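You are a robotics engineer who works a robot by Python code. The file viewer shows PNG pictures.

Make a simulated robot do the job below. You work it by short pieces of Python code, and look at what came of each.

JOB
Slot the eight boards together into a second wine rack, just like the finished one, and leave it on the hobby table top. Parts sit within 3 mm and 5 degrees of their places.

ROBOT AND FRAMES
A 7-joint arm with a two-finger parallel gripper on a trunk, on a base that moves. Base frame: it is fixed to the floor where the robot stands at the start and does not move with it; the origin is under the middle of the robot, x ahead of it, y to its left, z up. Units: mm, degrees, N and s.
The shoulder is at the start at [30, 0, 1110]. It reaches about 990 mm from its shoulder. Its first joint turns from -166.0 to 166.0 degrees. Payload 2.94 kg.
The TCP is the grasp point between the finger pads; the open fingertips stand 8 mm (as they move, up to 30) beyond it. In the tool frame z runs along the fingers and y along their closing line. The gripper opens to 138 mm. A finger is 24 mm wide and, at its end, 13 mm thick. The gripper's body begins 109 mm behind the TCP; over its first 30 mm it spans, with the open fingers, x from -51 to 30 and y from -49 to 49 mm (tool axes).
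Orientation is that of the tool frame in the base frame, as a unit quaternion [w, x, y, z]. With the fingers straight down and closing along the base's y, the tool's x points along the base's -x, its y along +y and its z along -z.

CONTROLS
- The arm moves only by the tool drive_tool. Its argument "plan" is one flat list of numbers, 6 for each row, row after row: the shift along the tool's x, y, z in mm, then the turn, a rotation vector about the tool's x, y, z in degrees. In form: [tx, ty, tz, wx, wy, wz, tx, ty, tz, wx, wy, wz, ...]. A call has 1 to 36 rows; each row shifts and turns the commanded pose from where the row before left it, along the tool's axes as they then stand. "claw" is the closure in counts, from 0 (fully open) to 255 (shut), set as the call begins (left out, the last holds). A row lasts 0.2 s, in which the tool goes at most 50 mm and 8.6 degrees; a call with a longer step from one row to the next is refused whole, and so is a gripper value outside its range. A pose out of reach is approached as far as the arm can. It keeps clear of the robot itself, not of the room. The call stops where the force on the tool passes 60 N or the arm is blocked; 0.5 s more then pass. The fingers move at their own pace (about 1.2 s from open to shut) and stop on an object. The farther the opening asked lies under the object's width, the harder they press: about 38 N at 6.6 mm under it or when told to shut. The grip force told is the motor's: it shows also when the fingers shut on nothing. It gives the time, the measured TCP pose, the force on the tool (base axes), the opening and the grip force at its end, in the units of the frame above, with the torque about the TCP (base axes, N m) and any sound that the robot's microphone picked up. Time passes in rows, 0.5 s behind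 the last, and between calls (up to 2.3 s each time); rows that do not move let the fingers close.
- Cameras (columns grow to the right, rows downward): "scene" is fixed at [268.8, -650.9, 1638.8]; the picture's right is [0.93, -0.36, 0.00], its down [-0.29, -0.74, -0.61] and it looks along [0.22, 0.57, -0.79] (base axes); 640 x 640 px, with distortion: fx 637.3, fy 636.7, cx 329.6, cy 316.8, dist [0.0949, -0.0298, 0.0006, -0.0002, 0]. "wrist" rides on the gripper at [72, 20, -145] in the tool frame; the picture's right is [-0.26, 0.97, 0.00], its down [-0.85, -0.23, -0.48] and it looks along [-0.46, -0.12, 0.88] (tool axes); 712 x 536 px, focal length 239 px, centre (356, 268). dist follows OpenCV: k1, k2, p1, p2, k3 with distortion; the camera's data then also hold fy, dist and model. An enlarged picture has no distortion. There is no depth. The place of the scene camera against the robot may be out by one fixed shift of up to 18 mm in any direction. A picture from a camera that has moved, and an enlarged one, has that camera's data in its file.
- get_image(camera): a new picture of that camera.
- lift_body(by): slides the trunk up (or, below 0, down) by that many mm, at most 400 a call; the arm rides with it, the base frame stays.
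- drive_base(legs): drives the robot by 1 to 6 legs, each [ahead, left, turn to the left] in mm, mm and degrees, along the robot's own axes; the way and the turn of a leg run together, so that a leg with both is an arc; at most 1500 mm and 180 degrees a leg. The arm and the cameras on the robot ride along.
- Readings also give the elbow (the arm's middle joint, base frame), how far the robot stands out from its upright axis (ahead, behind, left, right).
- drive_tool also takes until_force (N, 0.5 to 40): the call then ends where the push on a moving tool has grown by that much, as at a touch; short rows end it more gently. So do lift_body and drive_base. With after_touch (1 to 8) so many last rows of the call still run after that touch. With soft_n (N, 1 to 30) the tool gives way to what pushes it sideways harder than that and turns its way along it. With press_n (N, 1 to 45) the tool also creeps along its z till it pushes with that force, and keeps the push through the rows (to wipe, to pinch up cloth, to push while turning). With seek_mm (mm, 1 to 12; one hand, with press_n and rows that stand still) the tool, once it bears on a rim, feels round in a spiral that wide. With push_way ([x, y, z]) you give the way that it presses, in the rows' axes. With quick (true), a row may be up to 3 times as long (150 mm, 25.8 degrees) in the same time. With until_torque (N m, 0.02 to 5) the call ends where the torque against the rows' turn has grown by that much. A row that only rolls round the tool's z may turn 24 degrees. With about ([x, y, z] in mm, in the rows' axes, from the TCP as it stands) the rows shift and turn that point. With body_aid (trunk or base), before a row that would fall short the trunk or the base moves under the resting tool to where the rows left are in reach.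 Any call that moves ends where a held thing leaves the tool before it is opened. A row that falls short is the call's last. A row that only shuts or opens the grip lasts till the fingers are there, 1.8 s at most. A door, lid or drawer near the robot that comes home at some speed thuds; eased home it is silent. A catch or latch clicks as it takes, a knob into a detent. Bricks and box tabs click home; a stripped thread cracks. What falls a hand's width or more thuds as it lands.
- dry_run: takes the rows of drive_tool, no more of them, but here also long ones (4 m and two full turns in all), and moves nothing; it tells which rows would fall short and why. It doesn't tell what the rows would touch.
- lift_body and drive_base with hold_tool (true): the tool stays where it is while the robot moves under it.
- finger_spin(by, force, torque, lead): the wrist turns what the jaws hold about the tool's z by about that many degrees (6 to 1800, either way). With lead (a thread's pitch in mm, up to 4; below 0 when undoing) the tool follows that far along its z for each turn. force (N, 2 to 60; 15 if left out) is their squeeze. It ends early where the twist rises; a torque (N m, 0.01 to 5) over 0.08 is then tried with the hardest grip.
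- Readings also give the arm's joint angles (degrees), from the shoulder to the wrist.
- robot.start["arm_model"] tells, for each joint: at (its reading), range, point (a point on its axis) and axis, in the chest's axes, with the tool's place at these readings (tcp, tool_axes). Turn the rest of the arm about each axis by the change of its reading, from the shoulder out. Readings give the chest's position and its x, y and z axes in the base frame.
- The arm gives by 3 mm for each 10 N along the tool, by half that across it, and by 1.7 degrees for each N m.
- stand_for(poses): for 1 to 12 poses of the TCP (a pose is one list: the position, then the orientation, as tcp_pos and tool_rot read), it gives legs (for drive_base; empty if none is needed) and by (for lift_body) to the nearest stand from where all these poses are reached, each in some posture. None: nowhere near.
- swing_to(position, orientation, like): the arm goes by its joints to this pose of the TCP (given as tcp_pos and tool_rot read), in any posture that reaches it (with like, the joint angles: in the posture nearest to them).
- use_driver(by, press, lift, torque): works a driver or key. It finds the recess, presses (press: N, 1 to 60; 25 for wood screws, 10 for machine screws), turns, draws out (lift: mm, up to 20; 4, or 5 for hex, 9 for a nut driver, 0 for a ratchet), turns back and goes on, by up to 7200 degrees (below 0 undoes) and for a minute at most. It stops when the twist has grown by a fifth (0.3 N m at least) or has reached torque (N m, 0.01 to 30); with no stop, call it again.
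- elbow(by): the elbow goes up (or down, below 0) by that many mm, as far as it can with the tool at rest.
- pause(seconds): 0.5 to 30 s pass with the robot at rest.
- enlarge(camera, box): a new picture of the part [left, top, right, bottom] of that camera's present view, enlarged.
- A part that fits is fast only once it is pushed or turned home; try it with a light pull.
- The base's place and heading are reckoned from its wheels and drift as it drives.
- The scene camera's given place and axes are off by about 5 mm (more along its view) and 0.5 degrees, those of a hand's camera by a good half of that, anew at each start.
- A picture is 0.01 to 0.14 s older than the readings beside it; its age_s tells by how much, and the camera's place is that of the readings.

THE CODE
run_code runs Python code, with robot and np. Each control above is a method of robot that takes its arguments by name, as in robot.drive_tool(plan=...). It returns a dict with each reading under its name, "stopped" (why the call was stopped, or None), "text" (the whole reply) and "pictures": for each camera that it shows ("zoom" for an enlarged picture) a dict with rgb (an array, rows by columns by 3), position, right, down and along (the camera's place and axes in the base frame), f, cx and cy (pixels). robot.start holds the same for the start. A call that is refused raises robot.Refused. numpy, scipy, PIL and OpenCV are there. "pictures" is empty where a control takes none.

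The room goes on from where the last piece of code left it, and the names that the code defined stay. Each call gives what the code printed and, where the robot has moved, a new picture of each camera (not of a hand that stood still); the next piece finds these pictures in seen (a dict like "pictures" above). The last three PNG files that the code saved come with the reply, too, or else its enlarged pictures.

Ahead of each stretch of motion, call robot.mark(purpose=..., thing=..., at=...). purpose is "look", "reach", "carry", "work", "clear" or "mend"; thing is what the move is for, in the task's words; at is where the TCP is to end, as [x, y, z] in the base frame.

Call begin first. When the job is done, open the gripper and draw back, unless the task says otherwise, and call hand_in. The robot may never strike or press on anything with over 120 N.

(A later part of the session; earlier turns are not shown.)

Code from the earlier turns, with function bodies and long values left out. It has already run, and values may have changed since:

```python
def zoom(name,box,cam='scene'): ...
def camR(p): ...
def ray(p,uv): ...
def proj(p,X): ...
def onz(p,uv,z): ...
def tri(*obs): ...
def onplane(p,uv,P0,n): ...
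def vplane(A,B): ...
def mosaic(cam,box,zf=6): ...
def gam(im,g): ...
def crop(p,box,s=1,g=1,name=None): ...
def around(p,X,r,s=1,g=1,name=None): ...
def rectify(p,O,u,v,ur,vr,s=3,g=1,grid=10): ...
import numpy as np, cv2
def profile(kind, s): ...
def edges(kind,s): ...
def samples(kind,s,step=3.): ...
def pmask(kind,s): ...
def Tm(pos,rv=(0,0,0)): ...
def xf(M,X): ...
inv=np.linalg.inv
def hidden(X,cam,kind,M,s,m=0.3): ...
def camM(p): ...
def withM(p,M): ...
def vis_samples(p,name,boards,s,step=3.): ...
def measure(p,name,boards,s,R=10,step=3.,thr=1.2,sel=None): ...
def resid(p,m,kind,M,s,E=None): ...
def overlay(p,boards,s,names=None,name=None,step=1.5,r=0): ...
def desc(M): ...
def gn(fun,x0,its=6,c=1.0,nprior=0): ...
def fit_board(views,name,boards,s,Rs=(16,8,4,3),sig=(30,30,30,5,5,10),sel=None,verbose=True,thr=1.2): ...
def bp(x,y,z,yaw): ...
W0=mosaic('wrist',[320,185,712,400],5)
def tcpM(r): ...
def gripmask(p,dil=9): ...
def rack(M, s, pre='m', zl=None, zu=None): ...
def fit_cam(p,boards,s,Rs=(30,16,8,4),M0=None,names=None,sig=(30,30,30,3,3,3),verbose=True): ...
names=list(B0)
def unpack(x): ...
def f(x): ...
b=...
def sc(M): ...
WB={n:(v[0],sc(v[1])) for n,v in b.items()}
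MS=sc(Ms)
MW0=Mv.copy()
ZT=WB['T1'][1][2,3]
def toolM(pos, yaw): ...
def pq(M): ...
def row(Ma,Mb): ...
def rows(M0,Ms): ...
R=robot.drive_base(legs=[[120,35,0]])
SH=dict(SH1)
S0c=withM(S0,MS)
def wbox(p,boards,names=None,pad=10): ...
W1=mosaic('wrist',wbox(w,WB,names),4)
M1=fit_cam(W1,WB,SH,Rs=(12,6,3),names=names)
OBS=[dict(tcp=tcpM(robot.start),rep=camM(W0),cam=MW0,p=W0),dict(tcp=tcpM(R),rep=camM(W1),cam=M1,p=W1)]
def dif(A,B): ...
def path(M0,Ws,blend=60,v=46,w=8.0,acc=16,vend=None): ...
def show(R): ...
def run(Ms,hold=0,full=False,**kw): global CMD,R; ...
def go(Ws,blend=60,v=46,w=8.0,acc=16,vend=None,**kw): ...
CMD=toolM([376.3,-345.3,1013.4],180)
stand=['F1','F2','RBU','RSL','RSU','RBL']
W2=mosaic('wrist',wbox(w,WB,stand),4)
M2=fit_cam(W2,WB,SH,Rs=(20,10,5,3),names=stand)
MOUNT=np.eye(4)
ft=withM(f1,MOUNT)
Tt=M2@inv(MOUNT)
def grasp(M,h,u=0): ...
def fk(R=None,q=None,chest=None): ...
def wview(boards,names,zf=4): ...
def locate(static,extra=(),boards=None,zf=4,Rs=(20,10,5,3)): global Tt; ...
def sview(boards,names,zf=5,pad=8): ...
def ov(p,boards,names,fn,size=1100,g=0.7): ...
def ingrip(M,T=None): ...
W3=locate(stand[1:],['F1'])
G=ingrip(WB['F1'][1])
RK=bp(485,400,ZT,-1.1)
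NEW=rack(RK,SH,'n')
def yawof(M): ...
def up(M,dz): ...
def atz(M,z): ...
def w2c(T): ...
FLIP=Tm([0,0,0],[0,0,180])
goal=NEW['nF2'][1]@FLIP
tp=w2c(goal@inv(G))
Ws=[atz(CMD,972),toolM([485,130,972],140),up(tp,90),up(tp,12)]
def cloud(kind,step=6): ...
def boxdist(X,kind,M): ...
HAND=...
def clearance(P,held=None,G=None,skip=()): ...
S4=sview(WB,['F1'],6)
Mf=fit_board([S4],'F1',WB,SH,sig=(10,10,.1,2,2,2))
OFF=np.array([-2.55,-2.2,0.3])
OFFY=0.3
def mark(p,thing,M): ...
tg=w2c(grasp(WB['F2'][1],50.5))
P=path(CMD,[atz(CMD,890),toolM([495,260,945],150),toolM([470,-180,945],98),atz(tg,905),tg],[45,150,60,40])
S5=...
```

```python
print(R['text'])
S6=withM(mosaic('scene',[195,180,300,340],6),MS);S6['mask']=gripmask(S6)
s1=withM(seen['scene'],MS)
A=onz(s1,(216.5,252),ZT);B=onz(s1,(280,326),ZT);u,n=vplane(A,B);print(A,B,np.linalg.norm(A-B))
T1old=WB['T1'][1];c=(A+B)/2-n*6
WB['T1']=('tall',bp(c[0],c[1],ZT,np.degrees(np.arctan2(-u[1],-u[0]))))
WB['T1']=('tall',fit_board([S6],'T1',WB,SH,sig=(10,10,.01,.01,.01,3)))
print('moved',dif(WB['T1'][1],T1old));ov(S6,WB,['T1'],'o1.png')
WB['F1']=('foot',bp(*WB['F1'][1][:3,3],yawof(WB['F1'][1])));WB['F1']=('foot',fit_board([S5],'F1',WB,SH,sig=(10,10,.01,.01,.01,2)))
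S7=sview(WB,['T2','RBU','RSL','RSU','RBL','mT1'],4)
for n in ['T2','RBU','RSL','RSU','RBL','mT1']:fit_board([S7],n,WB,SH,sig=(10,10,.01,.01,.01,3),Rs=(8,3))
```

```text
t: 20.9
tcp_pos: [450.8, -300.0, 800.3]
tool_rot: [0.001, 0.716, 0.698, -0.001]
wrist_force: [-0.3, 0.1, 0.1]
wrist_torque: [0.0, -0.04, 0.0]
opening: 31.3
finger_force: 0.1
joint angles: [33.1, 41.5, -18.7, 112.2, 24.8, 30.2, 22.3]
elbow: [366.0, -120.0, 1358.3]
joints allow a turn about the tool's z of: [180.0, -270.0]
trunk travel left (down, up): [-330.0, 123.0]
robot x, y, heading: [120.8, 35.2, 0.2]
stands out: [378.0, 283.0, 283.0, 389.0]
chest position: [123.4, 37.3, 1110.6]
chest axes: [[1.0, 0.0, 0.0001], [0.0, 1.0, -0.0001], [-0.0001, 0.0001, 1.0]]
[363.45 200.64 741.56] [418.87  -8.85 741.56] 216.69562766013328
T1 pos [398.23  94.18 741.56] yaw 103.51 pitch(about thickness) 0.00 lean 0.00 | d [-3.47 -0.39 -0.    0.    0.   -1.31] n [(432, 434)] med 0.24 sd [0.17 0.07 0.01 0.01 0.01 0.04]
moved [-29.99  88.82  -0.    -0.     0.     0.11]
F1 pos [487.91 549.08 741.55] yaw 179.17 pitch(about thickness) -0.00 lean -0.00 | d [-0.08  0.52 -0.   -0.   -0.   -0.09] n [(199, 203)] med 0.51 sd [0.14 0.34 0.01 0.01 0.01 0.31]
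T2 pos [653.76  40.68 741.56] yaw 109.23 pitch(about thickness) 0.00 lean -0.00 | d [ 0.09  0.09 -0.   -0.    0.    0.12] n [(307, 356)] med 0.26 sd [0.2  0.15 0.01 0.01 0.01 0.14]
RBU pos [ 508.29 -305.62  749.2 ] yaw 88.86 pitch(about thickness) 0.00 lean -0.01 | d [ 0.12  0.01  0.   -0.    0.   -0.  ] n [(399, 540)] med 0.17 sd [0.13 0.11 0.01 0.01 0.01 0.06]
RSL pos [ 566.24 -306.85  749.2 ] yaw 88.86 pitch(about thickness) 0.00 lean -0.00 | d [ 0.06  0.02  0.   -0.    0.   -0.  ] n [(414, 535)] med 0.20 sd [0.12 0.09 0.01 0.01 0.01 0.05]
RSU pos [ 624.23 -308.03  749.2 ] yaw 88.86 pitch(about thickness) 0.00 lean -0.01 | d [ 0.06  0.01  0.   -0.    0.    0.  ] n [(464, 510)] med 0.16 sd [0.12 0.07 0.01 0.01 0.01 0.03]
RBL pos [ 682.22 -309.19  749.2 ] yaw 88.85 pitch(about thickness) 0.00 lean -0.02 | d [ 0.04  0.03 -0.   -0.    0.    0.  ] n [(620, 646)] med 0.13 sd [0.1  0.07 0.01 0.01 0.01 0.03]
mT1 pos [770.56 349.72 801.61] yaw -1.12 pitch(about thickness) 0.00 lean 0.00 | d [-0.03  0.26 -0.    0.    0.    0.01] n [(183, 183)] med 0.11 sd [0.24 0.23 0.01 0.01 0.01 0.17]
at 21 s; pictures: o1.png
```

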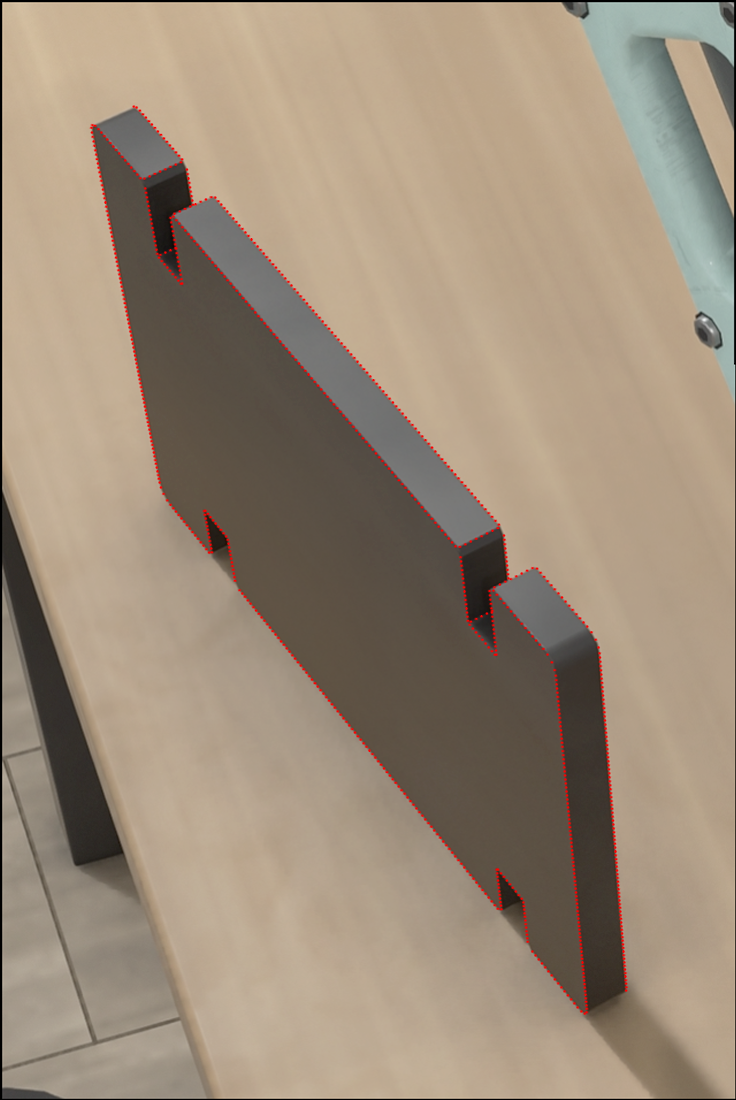

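```python
run([],hold=1,claw=255)
W=locate(stand[2:],['F2']);S=sview(WB,['F2'])
WB['F2']=('foot',fit_board([W,S],'F2',WB,SH,Rs=(8,4,3)));G1=G;G=ingrip(WB['F2'][1])
ov(W,WB,stand[1:],'o1.png',700)
```

```text
t 21.6 tcp [450.8, -300.1, 800.2] F [-0.4, 0.2, 0.4] Tq [-0.01, 0.01, 0.01] open 12.0 38.1 q [33.1, 41.5, -18.7, 112.2, 24.8, 30.2, 22.3] chest [123.5, 37.2, 1110.6] STOP: None
   rows 1 meas-cmd [-1.98  2.28  0.8  -0.16  0.   -0.  ]
cam d [-0.43 -0.49  0.21 -0.23  0.2  -0.24] med 0.30 758 sd [0.08 0.12 0.08 0.03 0.03 0.02]
cam-rep [-1.32 -0.56 -0.42 -0.24  0.01  0.3 ] 
tool-cmd [-3.12 -0.45 -0.15 -0.24  0.09  0.28] tool-meas [-1.14 -2.72 -0.96 -0.08  0.09  0.28] mount [  71.61   19.58 -144.8 ]
F2 pos [ 449.79 -304.59  749.08] yaw 88.66 pitch(about thickness) 0.07 lean -0.37 | d [-0.02  0.45 -0.11 -0.35  0.08 -0.18] n [(274, 274), (159, 171)] med 0.27 sd [0.15 0.08 0.24 0.1  0.18 0.03]
in grip [-1.55  0.25 50.17] [-0.45  0.17  0.16]
at 22 s; pictures: scene, wrist, o1.png
```

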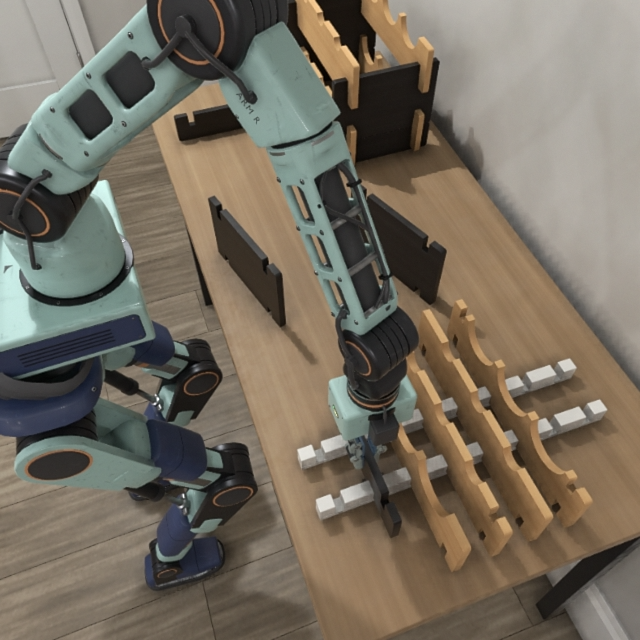

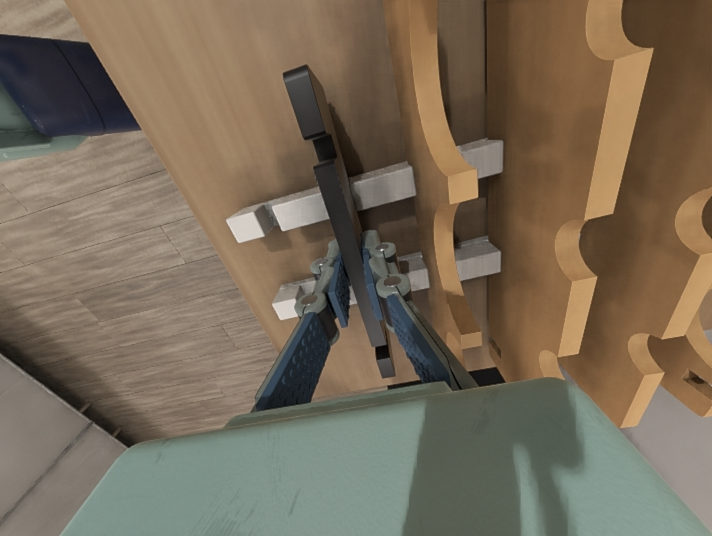

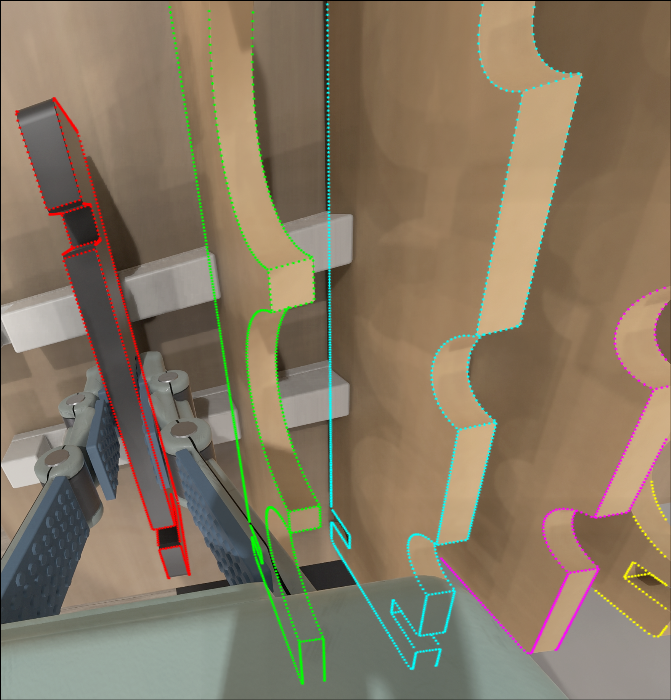

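```python
WB['F1']=('foot',bp(487.85,549.5,ZT,179.2))
goal=WB['F1'][1]@Tm([0,300,0]);print(desc(goal))
G=Tm([-1.55,0.05,50.2],[180,0,0])@Tm([0,0,0],[0,0,-0.18])
OFFY=0.45
tp=w2c(goal@inv(G))
P=path(CMD,[atz(CMD,972),toolM([510,60,972],145),Tm([0,10,0])@atz(tp,965),up(tp,70),up(tp,5)],[70,150,50,50]);print(len(P),robot.dry_run(plan=rows(CMD,P))['text'])
if clearance(P,'F2',G)>5:
    mark('carry','second low dark foot board',tp);run(P)
    WB['F2']=('foot',up(goal,5))
    W=locate(['T1','T2','mF1','mT1','mRSL','mRSU','mF2','mT2'],['F2','F1']);S=sview(WB,['F1','F2','T1'],6)
    ov(W,WB,None,'o1.png',1400);ov(S,WB,['F1','F2','T1'],'o2.png')
```

```text
pos [483.66 249.53 741.56] yaw 179.20 pitch(about thickness) 0.00 lean 0.00
22 every row is in reach
clearance {'RBU': (9.5, 1), 'RSL': (64.9, 0), 'T1': (39.2, 15), 'T2': (39.1, 15)} of 22
t 26.5 tcp [483.4, 249.6, 795.4] F [-0.4, -0.5, -1.1] Tq [0.01, 0.01, 0.04] open 12.0 38.0 q [-28.6, 35.8, 4.8, 123.7, -8.4, 20.6, 41.3] chest [123.5, 37.2, 1110.6] STOP: None
   rows 22 meas-cmd [-1.26 -2.1  -1.06 -0.12 -0.11  0.15]
cam d [-1.62 -0.98 -0.76 -0.05  0.14 -0.25] med 0.14 439 sd [0.24 0.2  0.11 0.04 0.04 0.02]
cam-rep [-2.63 -2.21  0.19 -0.02 -0.05  0.29] 
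tool-cmd [-2.87 -3.31 -2.03 -0.08 -0.3   0.44] tool-meas [-1.61 -1.22 -0.97  0.03 -0.18  0.29] mount [  73.04   20.04 -144.09]
at 26 s; pictures: scene, wrist, o1.png, o2.png
```

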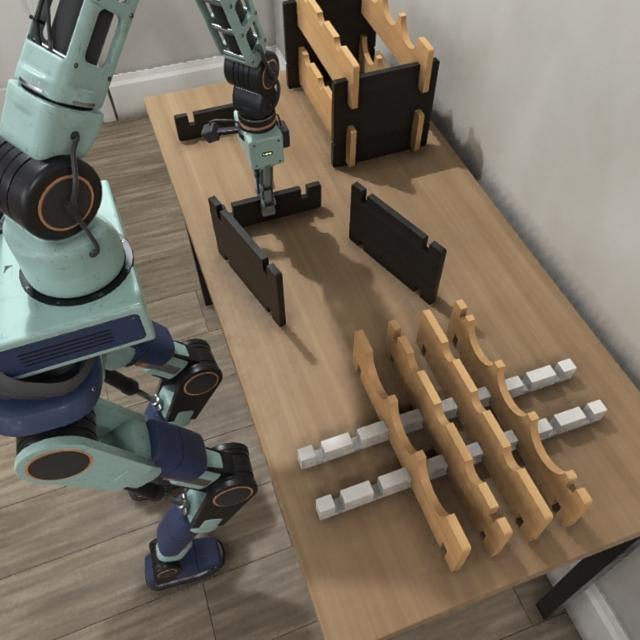

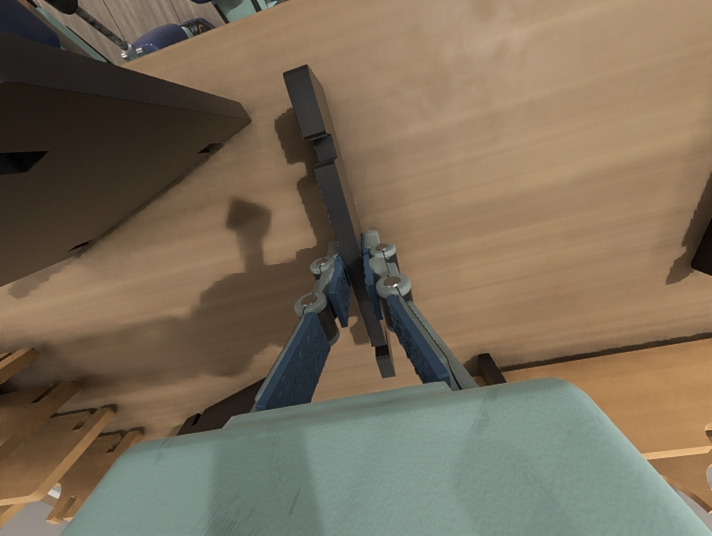

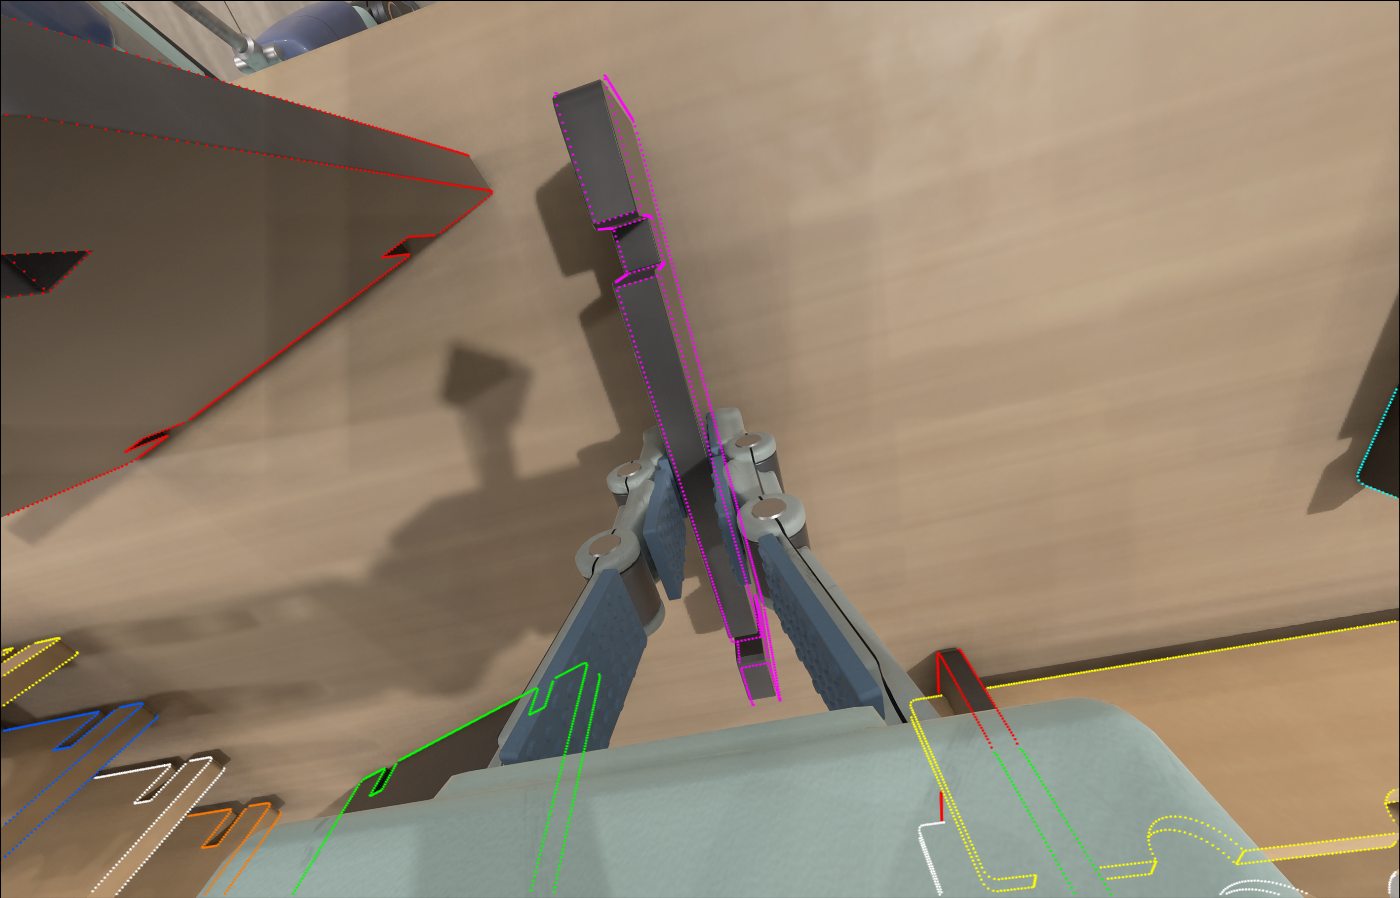

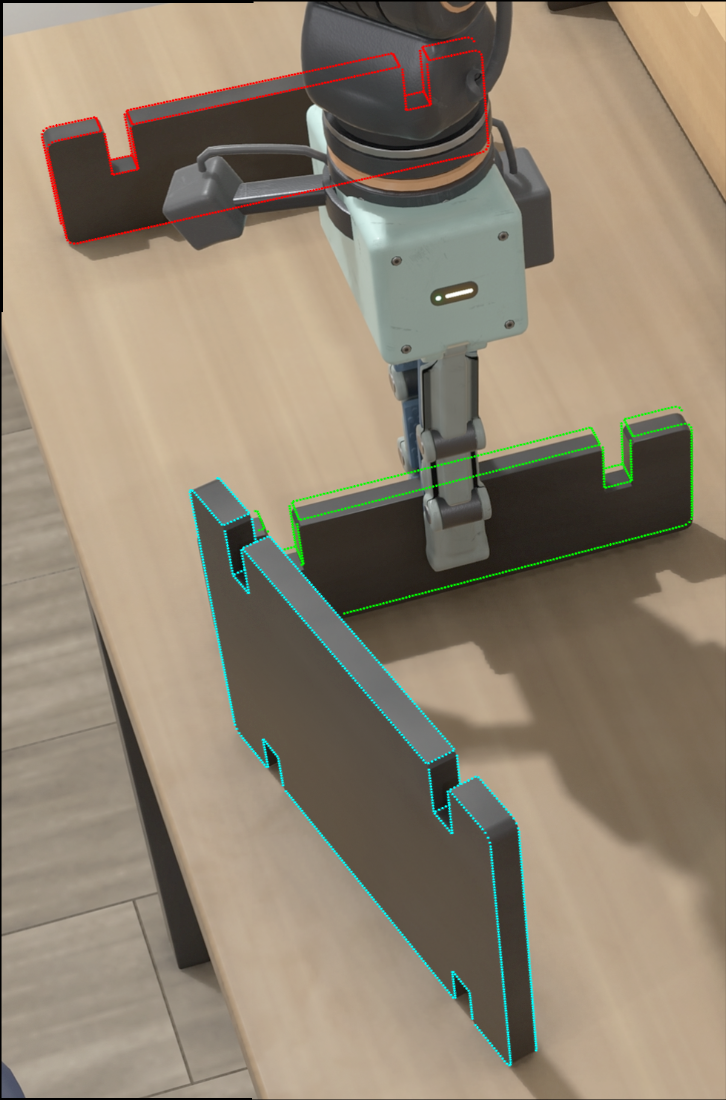

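```python
Wh,Sh=W,S
WB['F2']=('foot',fit_board([W,S],'F2',WB,SH,Rs=(10,5,3)));ingrip(WB['F2'][1])
START={n:(v[0],sc(v[1])) for n,v in b.items()} if isinstance(b,dict) else None
INST={}
for n in names:INST[n+'_0']=[START[n][0],START[n][1],'table' if n[0]=='T' else 'stand']
INST['T1_1']=['tall',WB['T1'][1],'table'];INST['F1_1']=['foot',WB['F1'][1],'table'];INST['F2_h']=['foot',WB['F2'][1],'free']
mn=[n for n in WB if n[0]=='m'];MRK=WB['mF1'][1]@Tm([0,150,0])
n0=[n+'_0' for n in names];r0=[n+'_0' for n in stand[2:]]
VIEWS=[('s',S0c,n0+mn),('s',S5,['F1_1']),('s',S6,['T1_1']),('s',Sh,['T1_1','F2_h']),('w',withM(W0,MW0),n0),('w',withM(W1,M1),n0),('w',withM(W2,M2),[n+'_0' for n in stand]),('w',W3,r0+['F2_0']),('w',withM(OBS[4]['p'],OBS[4]['cam']),r0+['F2_0']),('w',Wh,r0+['T1_1','T2_0','F1_1','F2_h']+mn)]
keys=[k_ for k_ in SH if k_ not in('B','RC')];SHb=dict(SH)
def unpack(x):
    s=dict(SHb);i=0
    for k_ in keys:s[k_]+=x[i];i+=1
    Ms=MS@Tm(x[i:i+3],x[i+3:i+6]);i+=6;cams=[]
    for t,p,_ in VIEWS:
        if t=='s':cams.append(withM(p,Ms))
        else:cams.append(withM(p,camM(p)@Tm(x[i:i+3],x[i+3:i+6])));i+=6
    dz=x[i];i+=1;bb={}
    for n,(k_,M,t) in INST.items():
        if t=='free':bb[n]=(k_,M@Tm(x[i:i+3],x[i+3:i+6]));i+=6
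        else:
            d=np.zeros(3) if n=='RSL_0' else x[i:i+3];i+=3
            bb[n]=(k_,bp(M[0,3]+d[0],M[1,3]+d[1],M[2,3]+(dz if t=='stand' else 0),yawof(M)+d[2]))
    rk=rack(MRK@bp(x[i],x[i+1],0,x[i+2]),s,zl=9.4+x[i+3],zu=149.5+x[i+4])
    for n in('mT1','mT2'):rk[n]=('tall',up(rk[n][1],x[i+5]))
    bb.update(rk);return s,Ms,cams,bb
x=np.zeros(len(keys)+6+6*6+1+3*10+6+6)
for it in range(2):
    s,Ms,cams,bb=unpack(x)
    ms=[(j,measure(cams[j],n,{k_:bb[k_] for k_ in v[2]},s,3)) for j,v in enumerate(VIEWS) for n in v[2]];ms=[(j,m) for j,m in ms if m and len(m['I'])]
    def f(x):
        s,Ms,cams,bb=unpack(x);E={k_:edges(k_,s) for k_ in set(v[0] for v in bb.values())}
        return np.concatenate([resid(cams[j],m,*bb[m['name']],s,E[bb[m['name']][0]]) for j,m in ms]+[0.3*x])
    x,r,H=gn(f,x,9,0.7,len(x))
s,Ms,cams,bb=unpack(x)
print({a:round(float(v),2) for a,v in s.items()},np.median(abs(r)),x[-6:],'scene',dif(Ms,MS))
for n in list(INST)+['mRSL','mT1','mRSU']:print(n,desc(bb[n][1]))
for c,o in zip(cams[4:],[OBS[i] for i in(0,1,2,3,4,6)]):print('cam-rep',dif(camM(c),o['rep']),'tool-cmd',dif(camM(c)@inv(MOUNT),o['cmd']) if 'cmd' in o else '')
```

```text
F2 pos [483.61 248.56 744.23] yaw 179.17 pitch(about thickness) 0.15 lean -0.34 | d [ 0.04  0.97 -2.32 -0.34  0.15 -0.03] n [(285, 287), (245, 253)] med 0.36 sd [0.1  0.09 0.12 0.1  0.11 0.03]
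in grip [-1.56  0.26 50.21] [-0.41  0.15  0.2 ]
{'T': 11.9, 'SW': 12.73, 'CH': 1.38, 'RC': 4.03, 'W': 219.44, 'A': 75.04, 'HF': 59.5, 'DF': 25.13, 'HT': 138.9, 'DTT': 25.1, 'DTB': 19.17, 'L': 355.77, 'B': 150.0, 'HR': 89.83, 'DRB': 24.97, 'DRT': 20.13, 'P': 91.99, 'RB': 40.08, 'CB': 1.93, 'RS': 17.04, 'CS': 1.96} 0.20130282081053683 [-0.25 -0.26  0.01  0.51  0.52  1.23] scene [-0.34 -0.17 -0.42  0.01 -0.03  0.01]
T1_0 pos [428.23   5.34 741.56] yaw 103.41 pitch(about thickness) 0.00 lean 0.00
T2_0 pos [654.    40.81 741.56] yaw 109.16 pitch(about thickness) 0.00 lean 0.00
F1_0 pos [ 392.37 -303.45  749.28] yaw 88.85 pitch(about thickness) 0.00 lean 0.00
F2_0 pos [ 450.33 -304.62  749.28] yaw 88.86 pitch(about thickness) 0.00 lean 0.00
RBU_0 pos [ 508.31 -305.75  749.28] yaw 88.86 pitch(about thickness) 0.00 lean 0.00
RSL_0 pos [ 566.27 -306.91  749.28] yaw 88.86 pitch(about thickness) 0.00 lean 0.00
RSU_0 pos [ 624.26 -308.06  749.28] yaw 88.87 pitch(about thickness) 0.00 lean 0.00
RBL_0 pos [ 682.26 -309.19  749.28] yaw 88.86 pitch(about thickness) 0.00 lean 0.00
T1_1 pos [398.23  94.21 741.56] yaw 103.52 pitch(about thickness) 0.00 lean 0.00
F1_1 pos [487.88 549.68 741.56] yaw 179.21 pitch(about thickness) 0.00 lean 0.00
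F2_h pos [483.62 248.5  744.72] yaw 179.16 pitch(about thickness) 0.12 lean -0.35
mRSL pos [698.27 500.65 751.47] yaw 88.87 pitch(about thickness) 0.00 lean 0.00
mT1 pos [770.34 349.2  802.29] yaw -1.13 pitch(about thickness) 0.00 lean 0.00
mRSU pos [698.27 500.65 891.57] yaw 88.87 pitch(about thickness) 0.00 lean 0.00
cam-rep [ 0.73 -0.15 -0.43  0.01 -0.09  0.21] tool-cmd 
cam-rep [-1.86 -2.79 -0.51  0.09 -0.09  0.27] tool-cmd 
cam-rep [-0.84 -0.15 -0.13 -0.16 -0.02  0.18] tool-cmd [-3.05 -1.72 -0.55 -0.16 -0.13  0.17]
cam-rep [-2.3  -0.58 -0.23 -0.1  -0.01  0.16] tool-cmd [-2.36 -2.24  0.26 -0.1  -0.05  0.33]
cam-rep [-1.42 -0.66 -0.55 -0.23 -0.02  0.32] tool-cmd [-3.12 -0.46 -0.14 -0.2   0.05  0.29]
cam-rep [-2.74 -2.29  0.21 -0.   -0.1   0.29] tool-cmd [-2.87 -3.36 -1.95 -0.07 -0.35  0.44]
at 26 s; pictures: none, as the robot has not moved
```

```python
SH=dict(s);MS=Ms
for n,i_ in dict(T1='T1_1',T2='T2_0',F1='F1_1',F2='F2_h',RBU='RBU_0',RSL='RSL_0',RSU='RSU_0',RBL='RBL_0').items():WB[n]=bb[i_]
for n in mn:WB[n]=bb[n]
ZL,ZTall,ZU=[WB[n][1][2,3] for n in('mRSL','mT1','mRSU')]
goal=WB['F1'][1]@Tm([0,300,0])
run([Tm([0.1,1.0,-2])@CMD,Tm([0.1,1.0,-3.5])@CMD,Tm([0.1,1.0,-4.6])@CMD],hold=2,until_force=6);print(R.get('mean force'))
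W=locate(['T1','T2','F1','mF1','mT1','mRSL','RBU','RSL','RSU'],['F2'],Rs=(12,6,3));S=sview(WB,['F2'],6)
WB['F2']=('foot',goal);WB['F2']=('foot',fit_board([W,S],'F2',WB,SH,Rs=(10,5,3)));print('error',dif(WB['F2'][1],goal))
ov(S,WB,['F2'],'o1.png',600)
```

```text
t 27.6 tcp [481.5, 252.3, 791.1] F [0.3, 1.3, -1.1] Tq [0.02, 0.04, -0.02] open 12.0 37.8 q [-29.1, 36.4, 4.7, 123.3, -8.4, 20.4, 41.6] chest [123.5, 37.3, 1110.6] STOP: None
   rows 5 meas-cmd [-3.26 -0.4  -0.76 -0.12 -0.11  0.15]
[0.05, 0.01, -1.11]
cam d [-2.09 -1.29 -1.07 -0.13  0.15 -0.21] med 0.14 682 sd [0.19 0.17 0.08 0.03 0.02 0.01]
cam-rep [-3.16 -2.56  0.32 -0.01 -0.13  0.25] 
tool-cmd [-2.95 -1.5  -0.43 -0.05 -0.36  0.43] tool-meas [ 0.31 -1.1   0.32  0.06 -0.25  0.28] mount [  70.75   20.48 -145.18]
F2 pos [483.64 251.37 741.63] yaw 179.14 pitch(about thickness) 0.13 lean -0.35 | d [ 0.13 -1.66  0.08 -0.35  0.13 -0.07] n [(294, 297), (249, 257)] med 0.27 sd [0.1  0.09 0.11 0.1  0.1  0.03]
error [-0.1   1.66  0.08  0.35 -0.14 -0.07]
at 28 s; pictures: scene, wrist, o1.png
```

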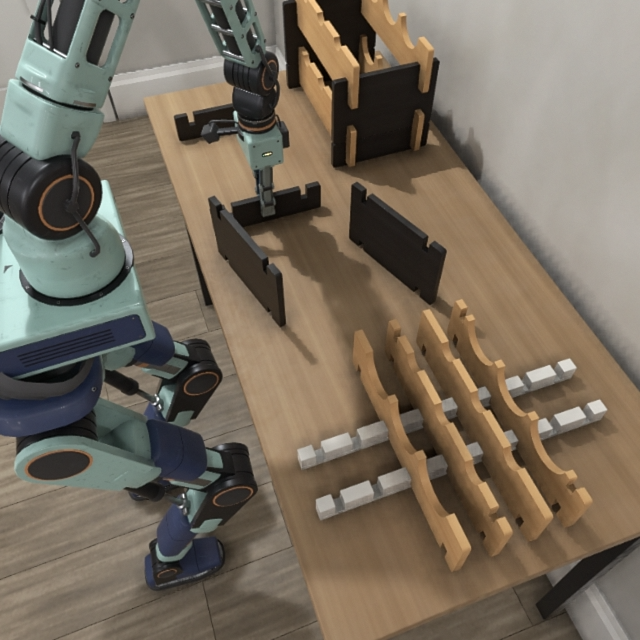

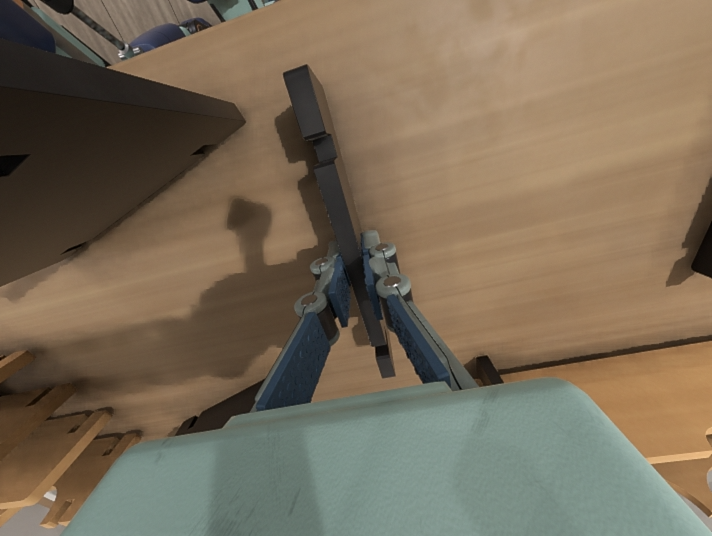

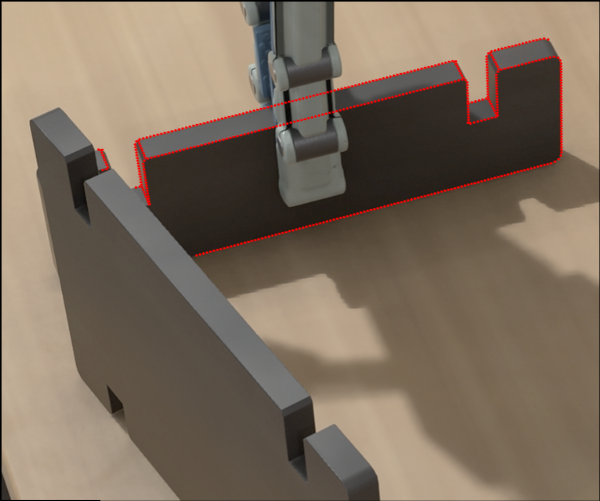

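```python
run([Tm([0,-1.2,-0.3])@CMD],hold=2);print(R.get('mean force'))
W=locate(['T1','T2','F1','mF1','mT1','mRSL','RBU','RSL','RSU'],['F2'],Rs=(12,6,3));S=sview(WB,['F2'],6)
WB['F2']=('foot',goal);WB['F2']=('foot',fit_board([W,S],'F2',WB,SH,Rs=(10,5,3)));print('error',dif(WB['F2'][1],goal))
ov(S,WB,['F2'],'o1.png',600)
```

```text
t 28.3 tcp [483.7, 251.6, 791.4] F [-0.1, 0.3, -1.5] Tq [-0.02, 0.03, -0.01] open 12.0 37.8 q [-28.9, 36.4, 4.7, 123.4, -8.4, 20.4, 41.5] chest [123.5, 37.2, 1110.6] STOP: None
   rows 3 meas-cmd [-1.06  0.1  -0.16 -0.12 -0.11  0.15]
[-0.44, -0.16, -0.51]
cam d [-2.19 -2.12  0.02 -0.1   0.15 -0.24] med 0.13 675 sd [0.19 0.17 0.08 0.03 0.03 0.01]
cam-rep [-3.39 -2.59 -1.03 -0.01 -0.1   0.28] 
tool-cmd [-3.36 -1.26 -0.31 -0.06 -0.25  0.43] tool-meas [-2.3  -1.36 -0.16  0.05 -0.14  0.28] mount [  72.84   20.24 -146.19]
F2 pos [483.17 250.38 741.38] yaw 179.13 pitch(about thickness) 0.03 lean -0.32 | d [ 0.59 -0.66 -0.18 -0.32  0.03 -0.08] n [(291, 292), (261, 269)] med 0.29 sd [0.1  0.09 0.11 0.1  0.1  0.03]
error [-0.58  0.67 -0.18  0.32 -0.04 -0.08]
at 28 s; pictures: scene, wrist, o1.png
```

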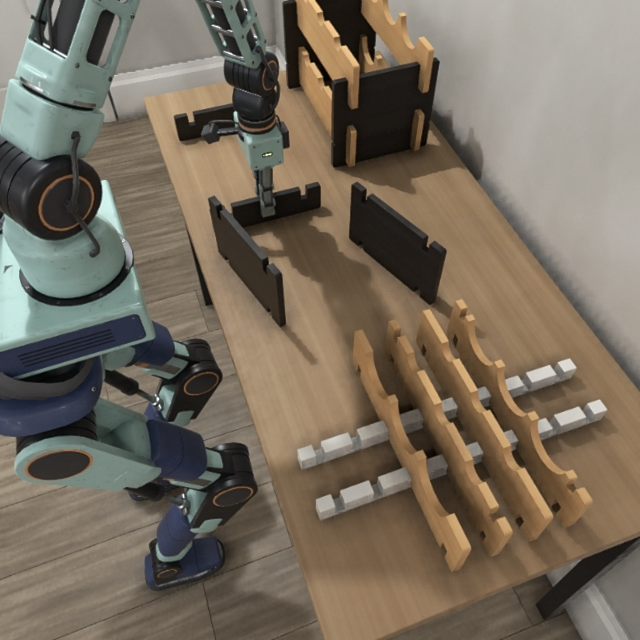

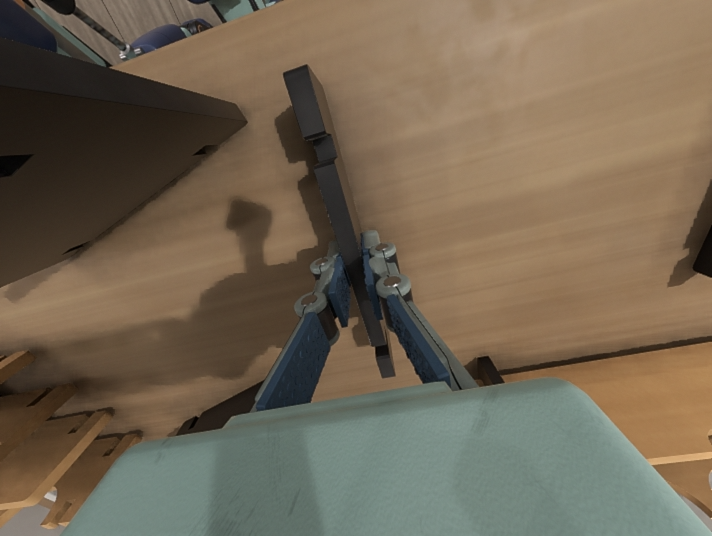

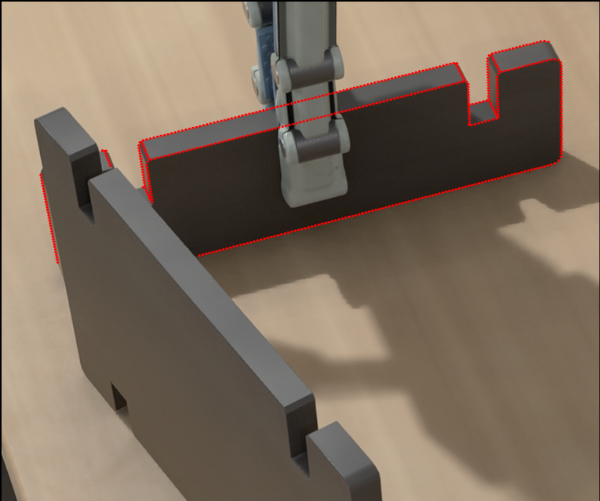

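```python
mark('clear','second low dark foot board',up(CMD,120))
run([],hold=1,claw=200)
OFF=np.array([-2.6,-0.9,0.0]);OFFY=0.3
gw=grasp(WB['RBL'][1],48);tg=w2c(gw)
P=path(CMD,[atz(CMD,955),atz(tg,955),tg],[85,75])
def checkall(skip=()):
    ns=[n for n in WB if n not in skip and n[0]!='m'];S=sview(WB,ns,3)
    for n in ns:
        m=measure(S,n,WB,SH,4)
        if m is None or m['ntot']<20:print(n,'hidden');continue
        print(n,'edges found %d/%d'%((abs(m['off'])<1).sum(),m['ntot']),end='; ')
    print();ov(S,WB,ns,'o2.png',900);return S
if clearance(P)>3:
    mark('reach','lower rail with large scallops',tg);run(P)
    W=locate(stand[2:]);print('grasp error',dif(Tt,gw))
    S=checkall()
```

```text
t 29.1 tcp [484.4, 251.9, 792.8] F [0.0, -0.1, -1.0] Tq [0.02, 0.02, 0.02] open 29.9 0.0 q [-28.9, 36.5, 4.7, 123.3, -8.4, 20.4, 41.4] chest [123.5, 37.2, 1110.6] STOP: None
   rows 1 meas-cmd [-0.36  0.4   1.24 -0.12 -0.11  0.15]
clearance {'T1': (64.2, 0), 'F2': (10.5, 1), 'T2': (65.8, 11), 'RSU': (14.5, 20), 'RBL': (9.3, 19), 'RSL': (68.8, 21)} of 22
t 33.9 tcp [683.0, -309.3, 795.5] F [0.1, -0.5, -0.3] Tq [0.02, 0.01, -0.02] open 29.9 0.2 q [23.9, 63.1, -17.4, 64.8, 19.2, 54.9, 47.8] chest [123.4, 37.2, 1110.6] STOP: None
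   rows 22 meas-cmd [-1.86 -1.01 -1.78  0.32 -0.    0.31]
cam d [ 0.25 -1.19 -0.46 -0.11  0.14 -0.25] med 0.32 988 sd [0.07 0.1  0.06 0.03 0.02 0.02]
cam-rep [-0.4   0.15 -0.16 -0.1   0.03  0.29] 
tool-cmd [-2.53 -2.17 -1.52  0.03  0.07  0.6 ] tool-meas [-0.66 -1.17  0.26 -0.3   0.08  0.29] mount [  73.02   19.07 -145.49]
grasp error [ 0.07 -1.27 -1.52  0.03  0.07  0.3 ]
T1 edges found 424/446; T2 edges found 433/459; F1 edges found 2/55; F2 edges found 267/278; RBU edges found 571/604; RSL edges found 469/570; RSU edges found 453/515; RBL edges found 488/593;
at 34 s; pictures: scene, wrist, o2.png
```

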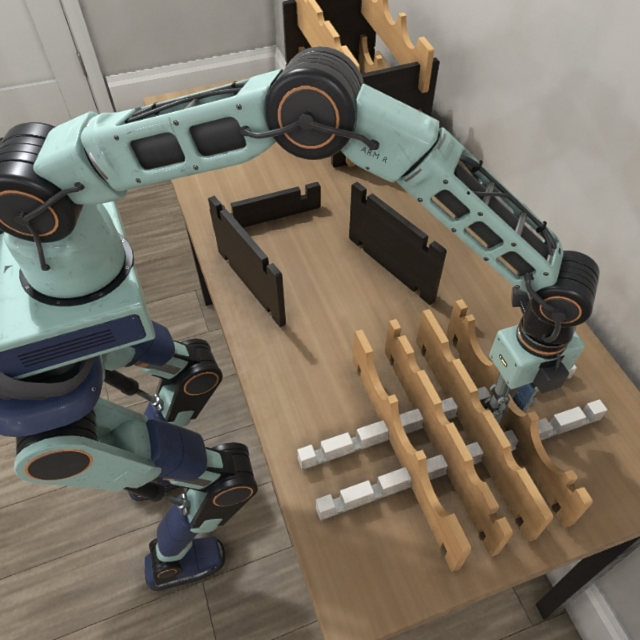

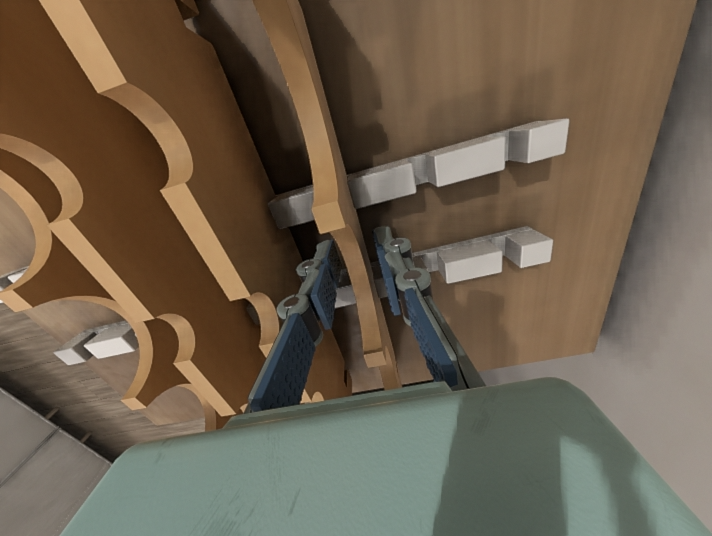

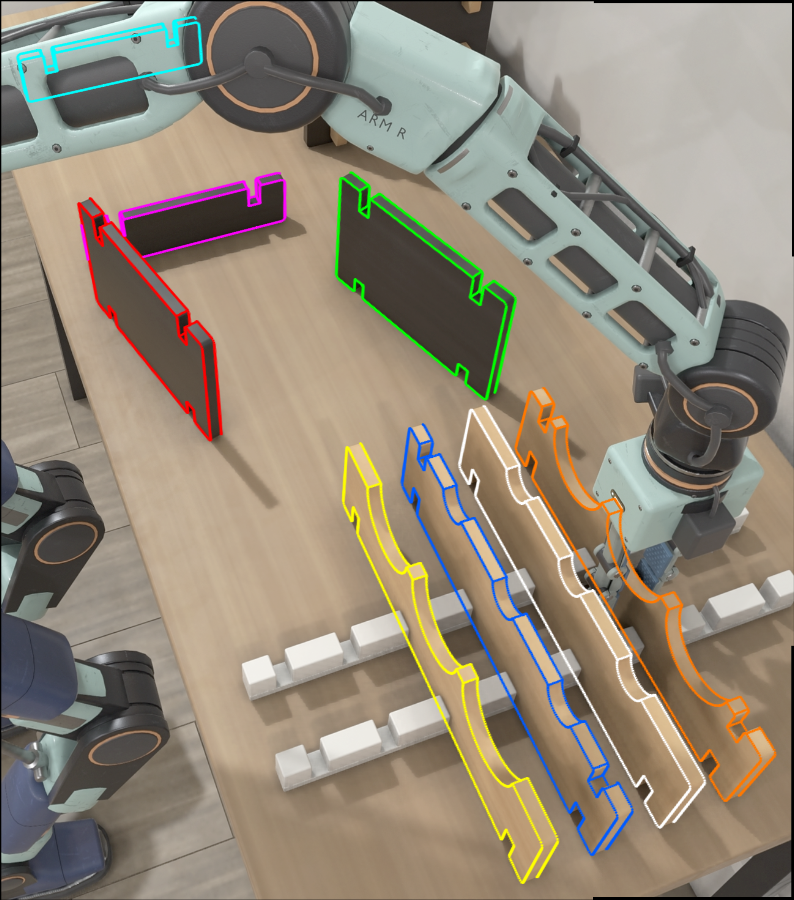

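```python
run([],hold=1,claw=255)
W=locate(['RBU','RSL','RSU'],['RBL']);S=sview(WB,['RBL'])
WB['RBL']=('rBL',fit_board([W,S],'RBL',WB,SH,Rs=(8,4,3)));G=ingrip(WB['RBL'][1])
S=sview(WB,['F2'],6);WB['F2']=('foot',bp(*WB['F2'][1][:2,3],ZT,yawof(WB['F2'][1])));WB['F2']=('foot',fit_board([S],'F2',WB,SH,sig=(10,10,.01,.01,.01,2),Rs=(6,3)))
ov(W,WB,stand[2:],'o1.png',700)
```

```text
t 34.9 tcp [683.0, -309.2, 795.3] F [0.1, -0.1, 0.5] Tq [0.01, 0.02, -0.02] open 12.0 38.0 q [23.8, 63.2, -17.5, 64.8, 19.3, 54.9, 48.2] chest [123.5, 37.2, 1110.6] STOP: None
   rows 1 meas-cmd [-1.86 -0.91 -1.98  0.16 -0.   -0.18]
cam d [-0.16 -0.38  0.86 -0.12  0.16 -0.25] med 0.22 629 sd [0.09 0.13 0.08 0.03 0.03 0.03]
cam-rep [-1.18 -1.02 -0.94 -0.12  0.01  0.29] 
tool-cmd [-2.59 -2.08 -1.69  0.02  0.05  0.1 ] tool-meas [-0.72 -1.17  0.29 -0.15  0.05  0.27] mount [  73.8    19.73 -146.49]
RBL pos [ 682.36 -309.21  749.33] yaw 88.44 pitch(about thickness) 0.00 lean -0.12 | d [-0.01 -0.09  0.05 -0.12  0.   -0.42] n [(319, 323), (538, 592)] med 0.22 sd [0.1  0.06 0.1  0.05 0.06 0.02]
in grip [ 1.15  0.09 46.26] [-0.17 -0.02  0.21]
F2 pos [483.18 250.12 741.56] yaw 179.16 pitch(about thickness) 0.00 lean -0.00 | d [-0.02  0.26  0.   -0.    0.    0.02] n [(279, 279)] med 0.27 sd [0.12 0.12 0.01 0.01 0.01 0.12]
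at 35 s; pictures: scene, wrist, o1.png
```

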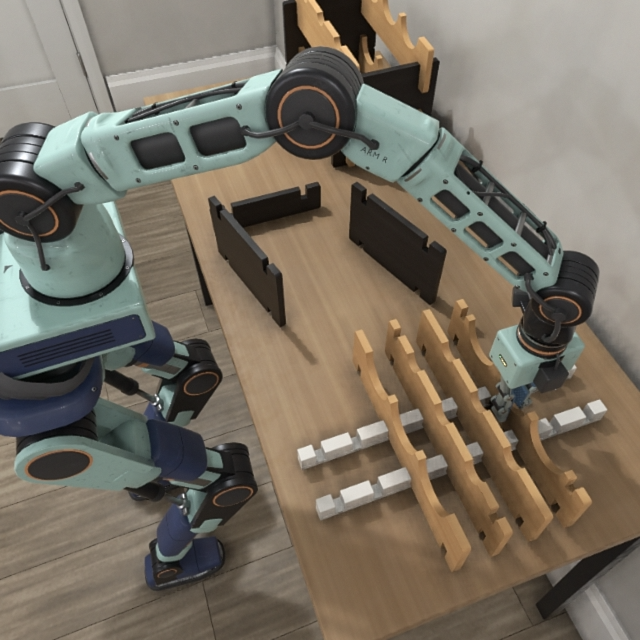

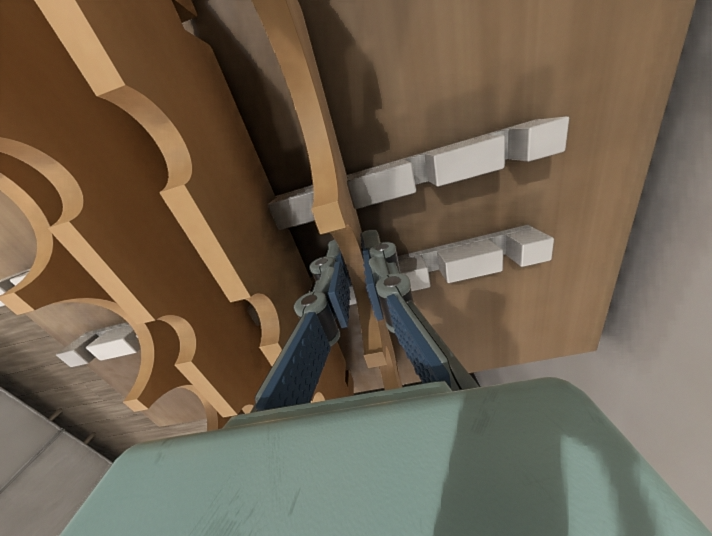

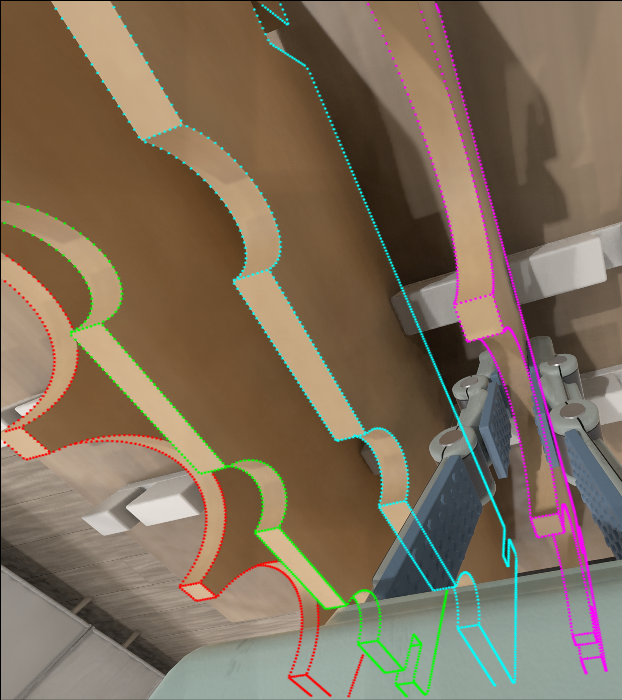

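```python
def across(a,b_,side,z):
    """pose of the board that joins the slots of boards a and b_ (a -> b_ is its +x); side: base direction that picks the slot"""
    ps=[]
    for n in(a,b_):
        k_,M=WB[n];u=SH['B'] if k_[0]=='r' else SH['A'];h={'foot':SH['HF'],'tall':SH['HT']}.get(k_,SH['HR'])
        ps.append(xf(M,[u*np.sign(M[:3,0]@np.array(side)),0,h]))
    d=ps[1]-ps[0];c=(ps[0]+ps[1])/2;print('slots',ps[0],ps[1],'apart %.2f'%np.linalg.norm(d))
    return bp(c[0],c[1],z,np.degrees(np.arctan2(d[1],d[0]))),ps
goal,slots=across('F2','F1',[1,0,0],ZL)
OFF=np.array([-2.9,-2.0,-0.8]);OFFY=0.35
tp=w2c(goal@inv(G));hv=ZT+SH['HF']+6-ZL
P=path(CMD,[atz(CMD,968),atz(tp,968),up(tp,hv)],[60,60],vend=12);print(len(P),robot.dry_run(plan=rows(CMD,P))['text'])
def sloterr(n):
    k_,M=WB[n];u=SH['B'] if k_[0]=='r' else SH['A']
    e=[xf(M,[sg*u,0,0])-p for sg,p in zip((-1,1),slots)];print('slot errors',e[0],e[1]);return e
if clearance(P,'RBL',G)>5:
    mark('carry','lower rail with large scallops',tp);run(P,hold=2);print(R.get('mean force'))
    WB['RBL']=('rBL',up(goal,hv))
    W=locate(['T1','T2','F1','F2']+mn,['RBL'],Rs=(16,8,3));S=sview(WB,['F1','F2','RBL'],6)
    WB['RBL']=('rBL',Tt@G);sloterr('RBL')
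    WB['RBL']=('rBL',fit_board([W,S],'RBL',WB,SH,Rs=(8,4,3)));ingrip(WB['RBL'][1])
    for n in('F1','F2'):fit_board([W,S],n,WB,SH,sig=(10,10,.01,.01,.01,2),Rs=(6,3))
    sloterr('RBL')
    ov(W,WB,None,'o1.png',1400);ov(S,WB,['F1','F2','RBL'],'o2.png')
```

```text
slots [558.21 249.02 801.05] [562.91 548.65 801.05] apart 299.67
24 every row is in reach
clearance {'T2': (41.2, 7), 'RSL': (69.3, 0), 'RSU': (14.5, 0), 'mT1': (46.4, 14), 'mRSU': (68.5, 17), 'F1': (7.2, 23), 'F2': (7.3, 23)} of 24
t 40.2 tcp [561.7, 399.5, 854.0] F [0.7, 0.6, -2.1] Tq [0.03, -0.03, 0.01] open 12.0 38.3 q [-47.7, 44.2, -9.0, 90.4, 8.8, 46.3, 126.3] chest [123.6, 37.3, 1110.5] STOP: None
   rows 26 meas-cmd [-1.79 -0.16 -0.11  0.    0.32 -0.26]
[-0.07, -0.11, -2.32]
cam d [ 0.12 -1.68  0.77 -0.15  0.23 -0.17] med 0.46 910 sd [0.15 0.12 0.06 0.03 0.03 0.02]
cam-rep [-0.58  0.03 -1.48 -0.17 -0.07  0.26] 
tool-cmd [-2.78 -1.69  0.12 -0.16  0.22  0.13] tool-meas [-0.99 -1.53  0.23 -0.16 -0.1   0.39] mount [  72.44   18.33 -147.01]
slot errors [-0.5   0.01  7.38] [0.66 0.32 6.45]
RBL pos [560.62 398.88 807.87] yaw 88.88 pitch(about thickness) 0.24 lean 0.09 | d [-0.12  0.02 -0.1   0.04  0.06  0.  ] n [(330, 334), (412, 439)] med 0.32 sd [0.2  0.06 0.15 0.06 0.1  0.02]
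in grip [ 1.03  0.07 46.36] [-0.12 -0.08  0.21]
F1 pos [487.89 549.62 741.56] yaw 179.16 pitch(about thickness) 0.00 lean -0.00 | d [-0.01  0.06  0.   -0.    0.   -0.05] n [(255, 256), (281, 281)] med 0.22 sd [0.08 0.03 0.01 0.01 0.01 0.03]
F2 pos [483.16 250.2  741.55] yaw 179.15 pitch(about thickness) 0.00 lean 0.00 | d [ 0.03 -0.08 -0.    0.    0.   -0.01] n [(157, 217), (253, 255)] med 0.31 sd [0.11 0.09 0.01 0.01 0.01 0.08]
slot errors [-0.52 -0.11  7.44] [0.63 0.2  6.19]
at 40 s; pictures: scene, wrist, o1.png, o2.png
```

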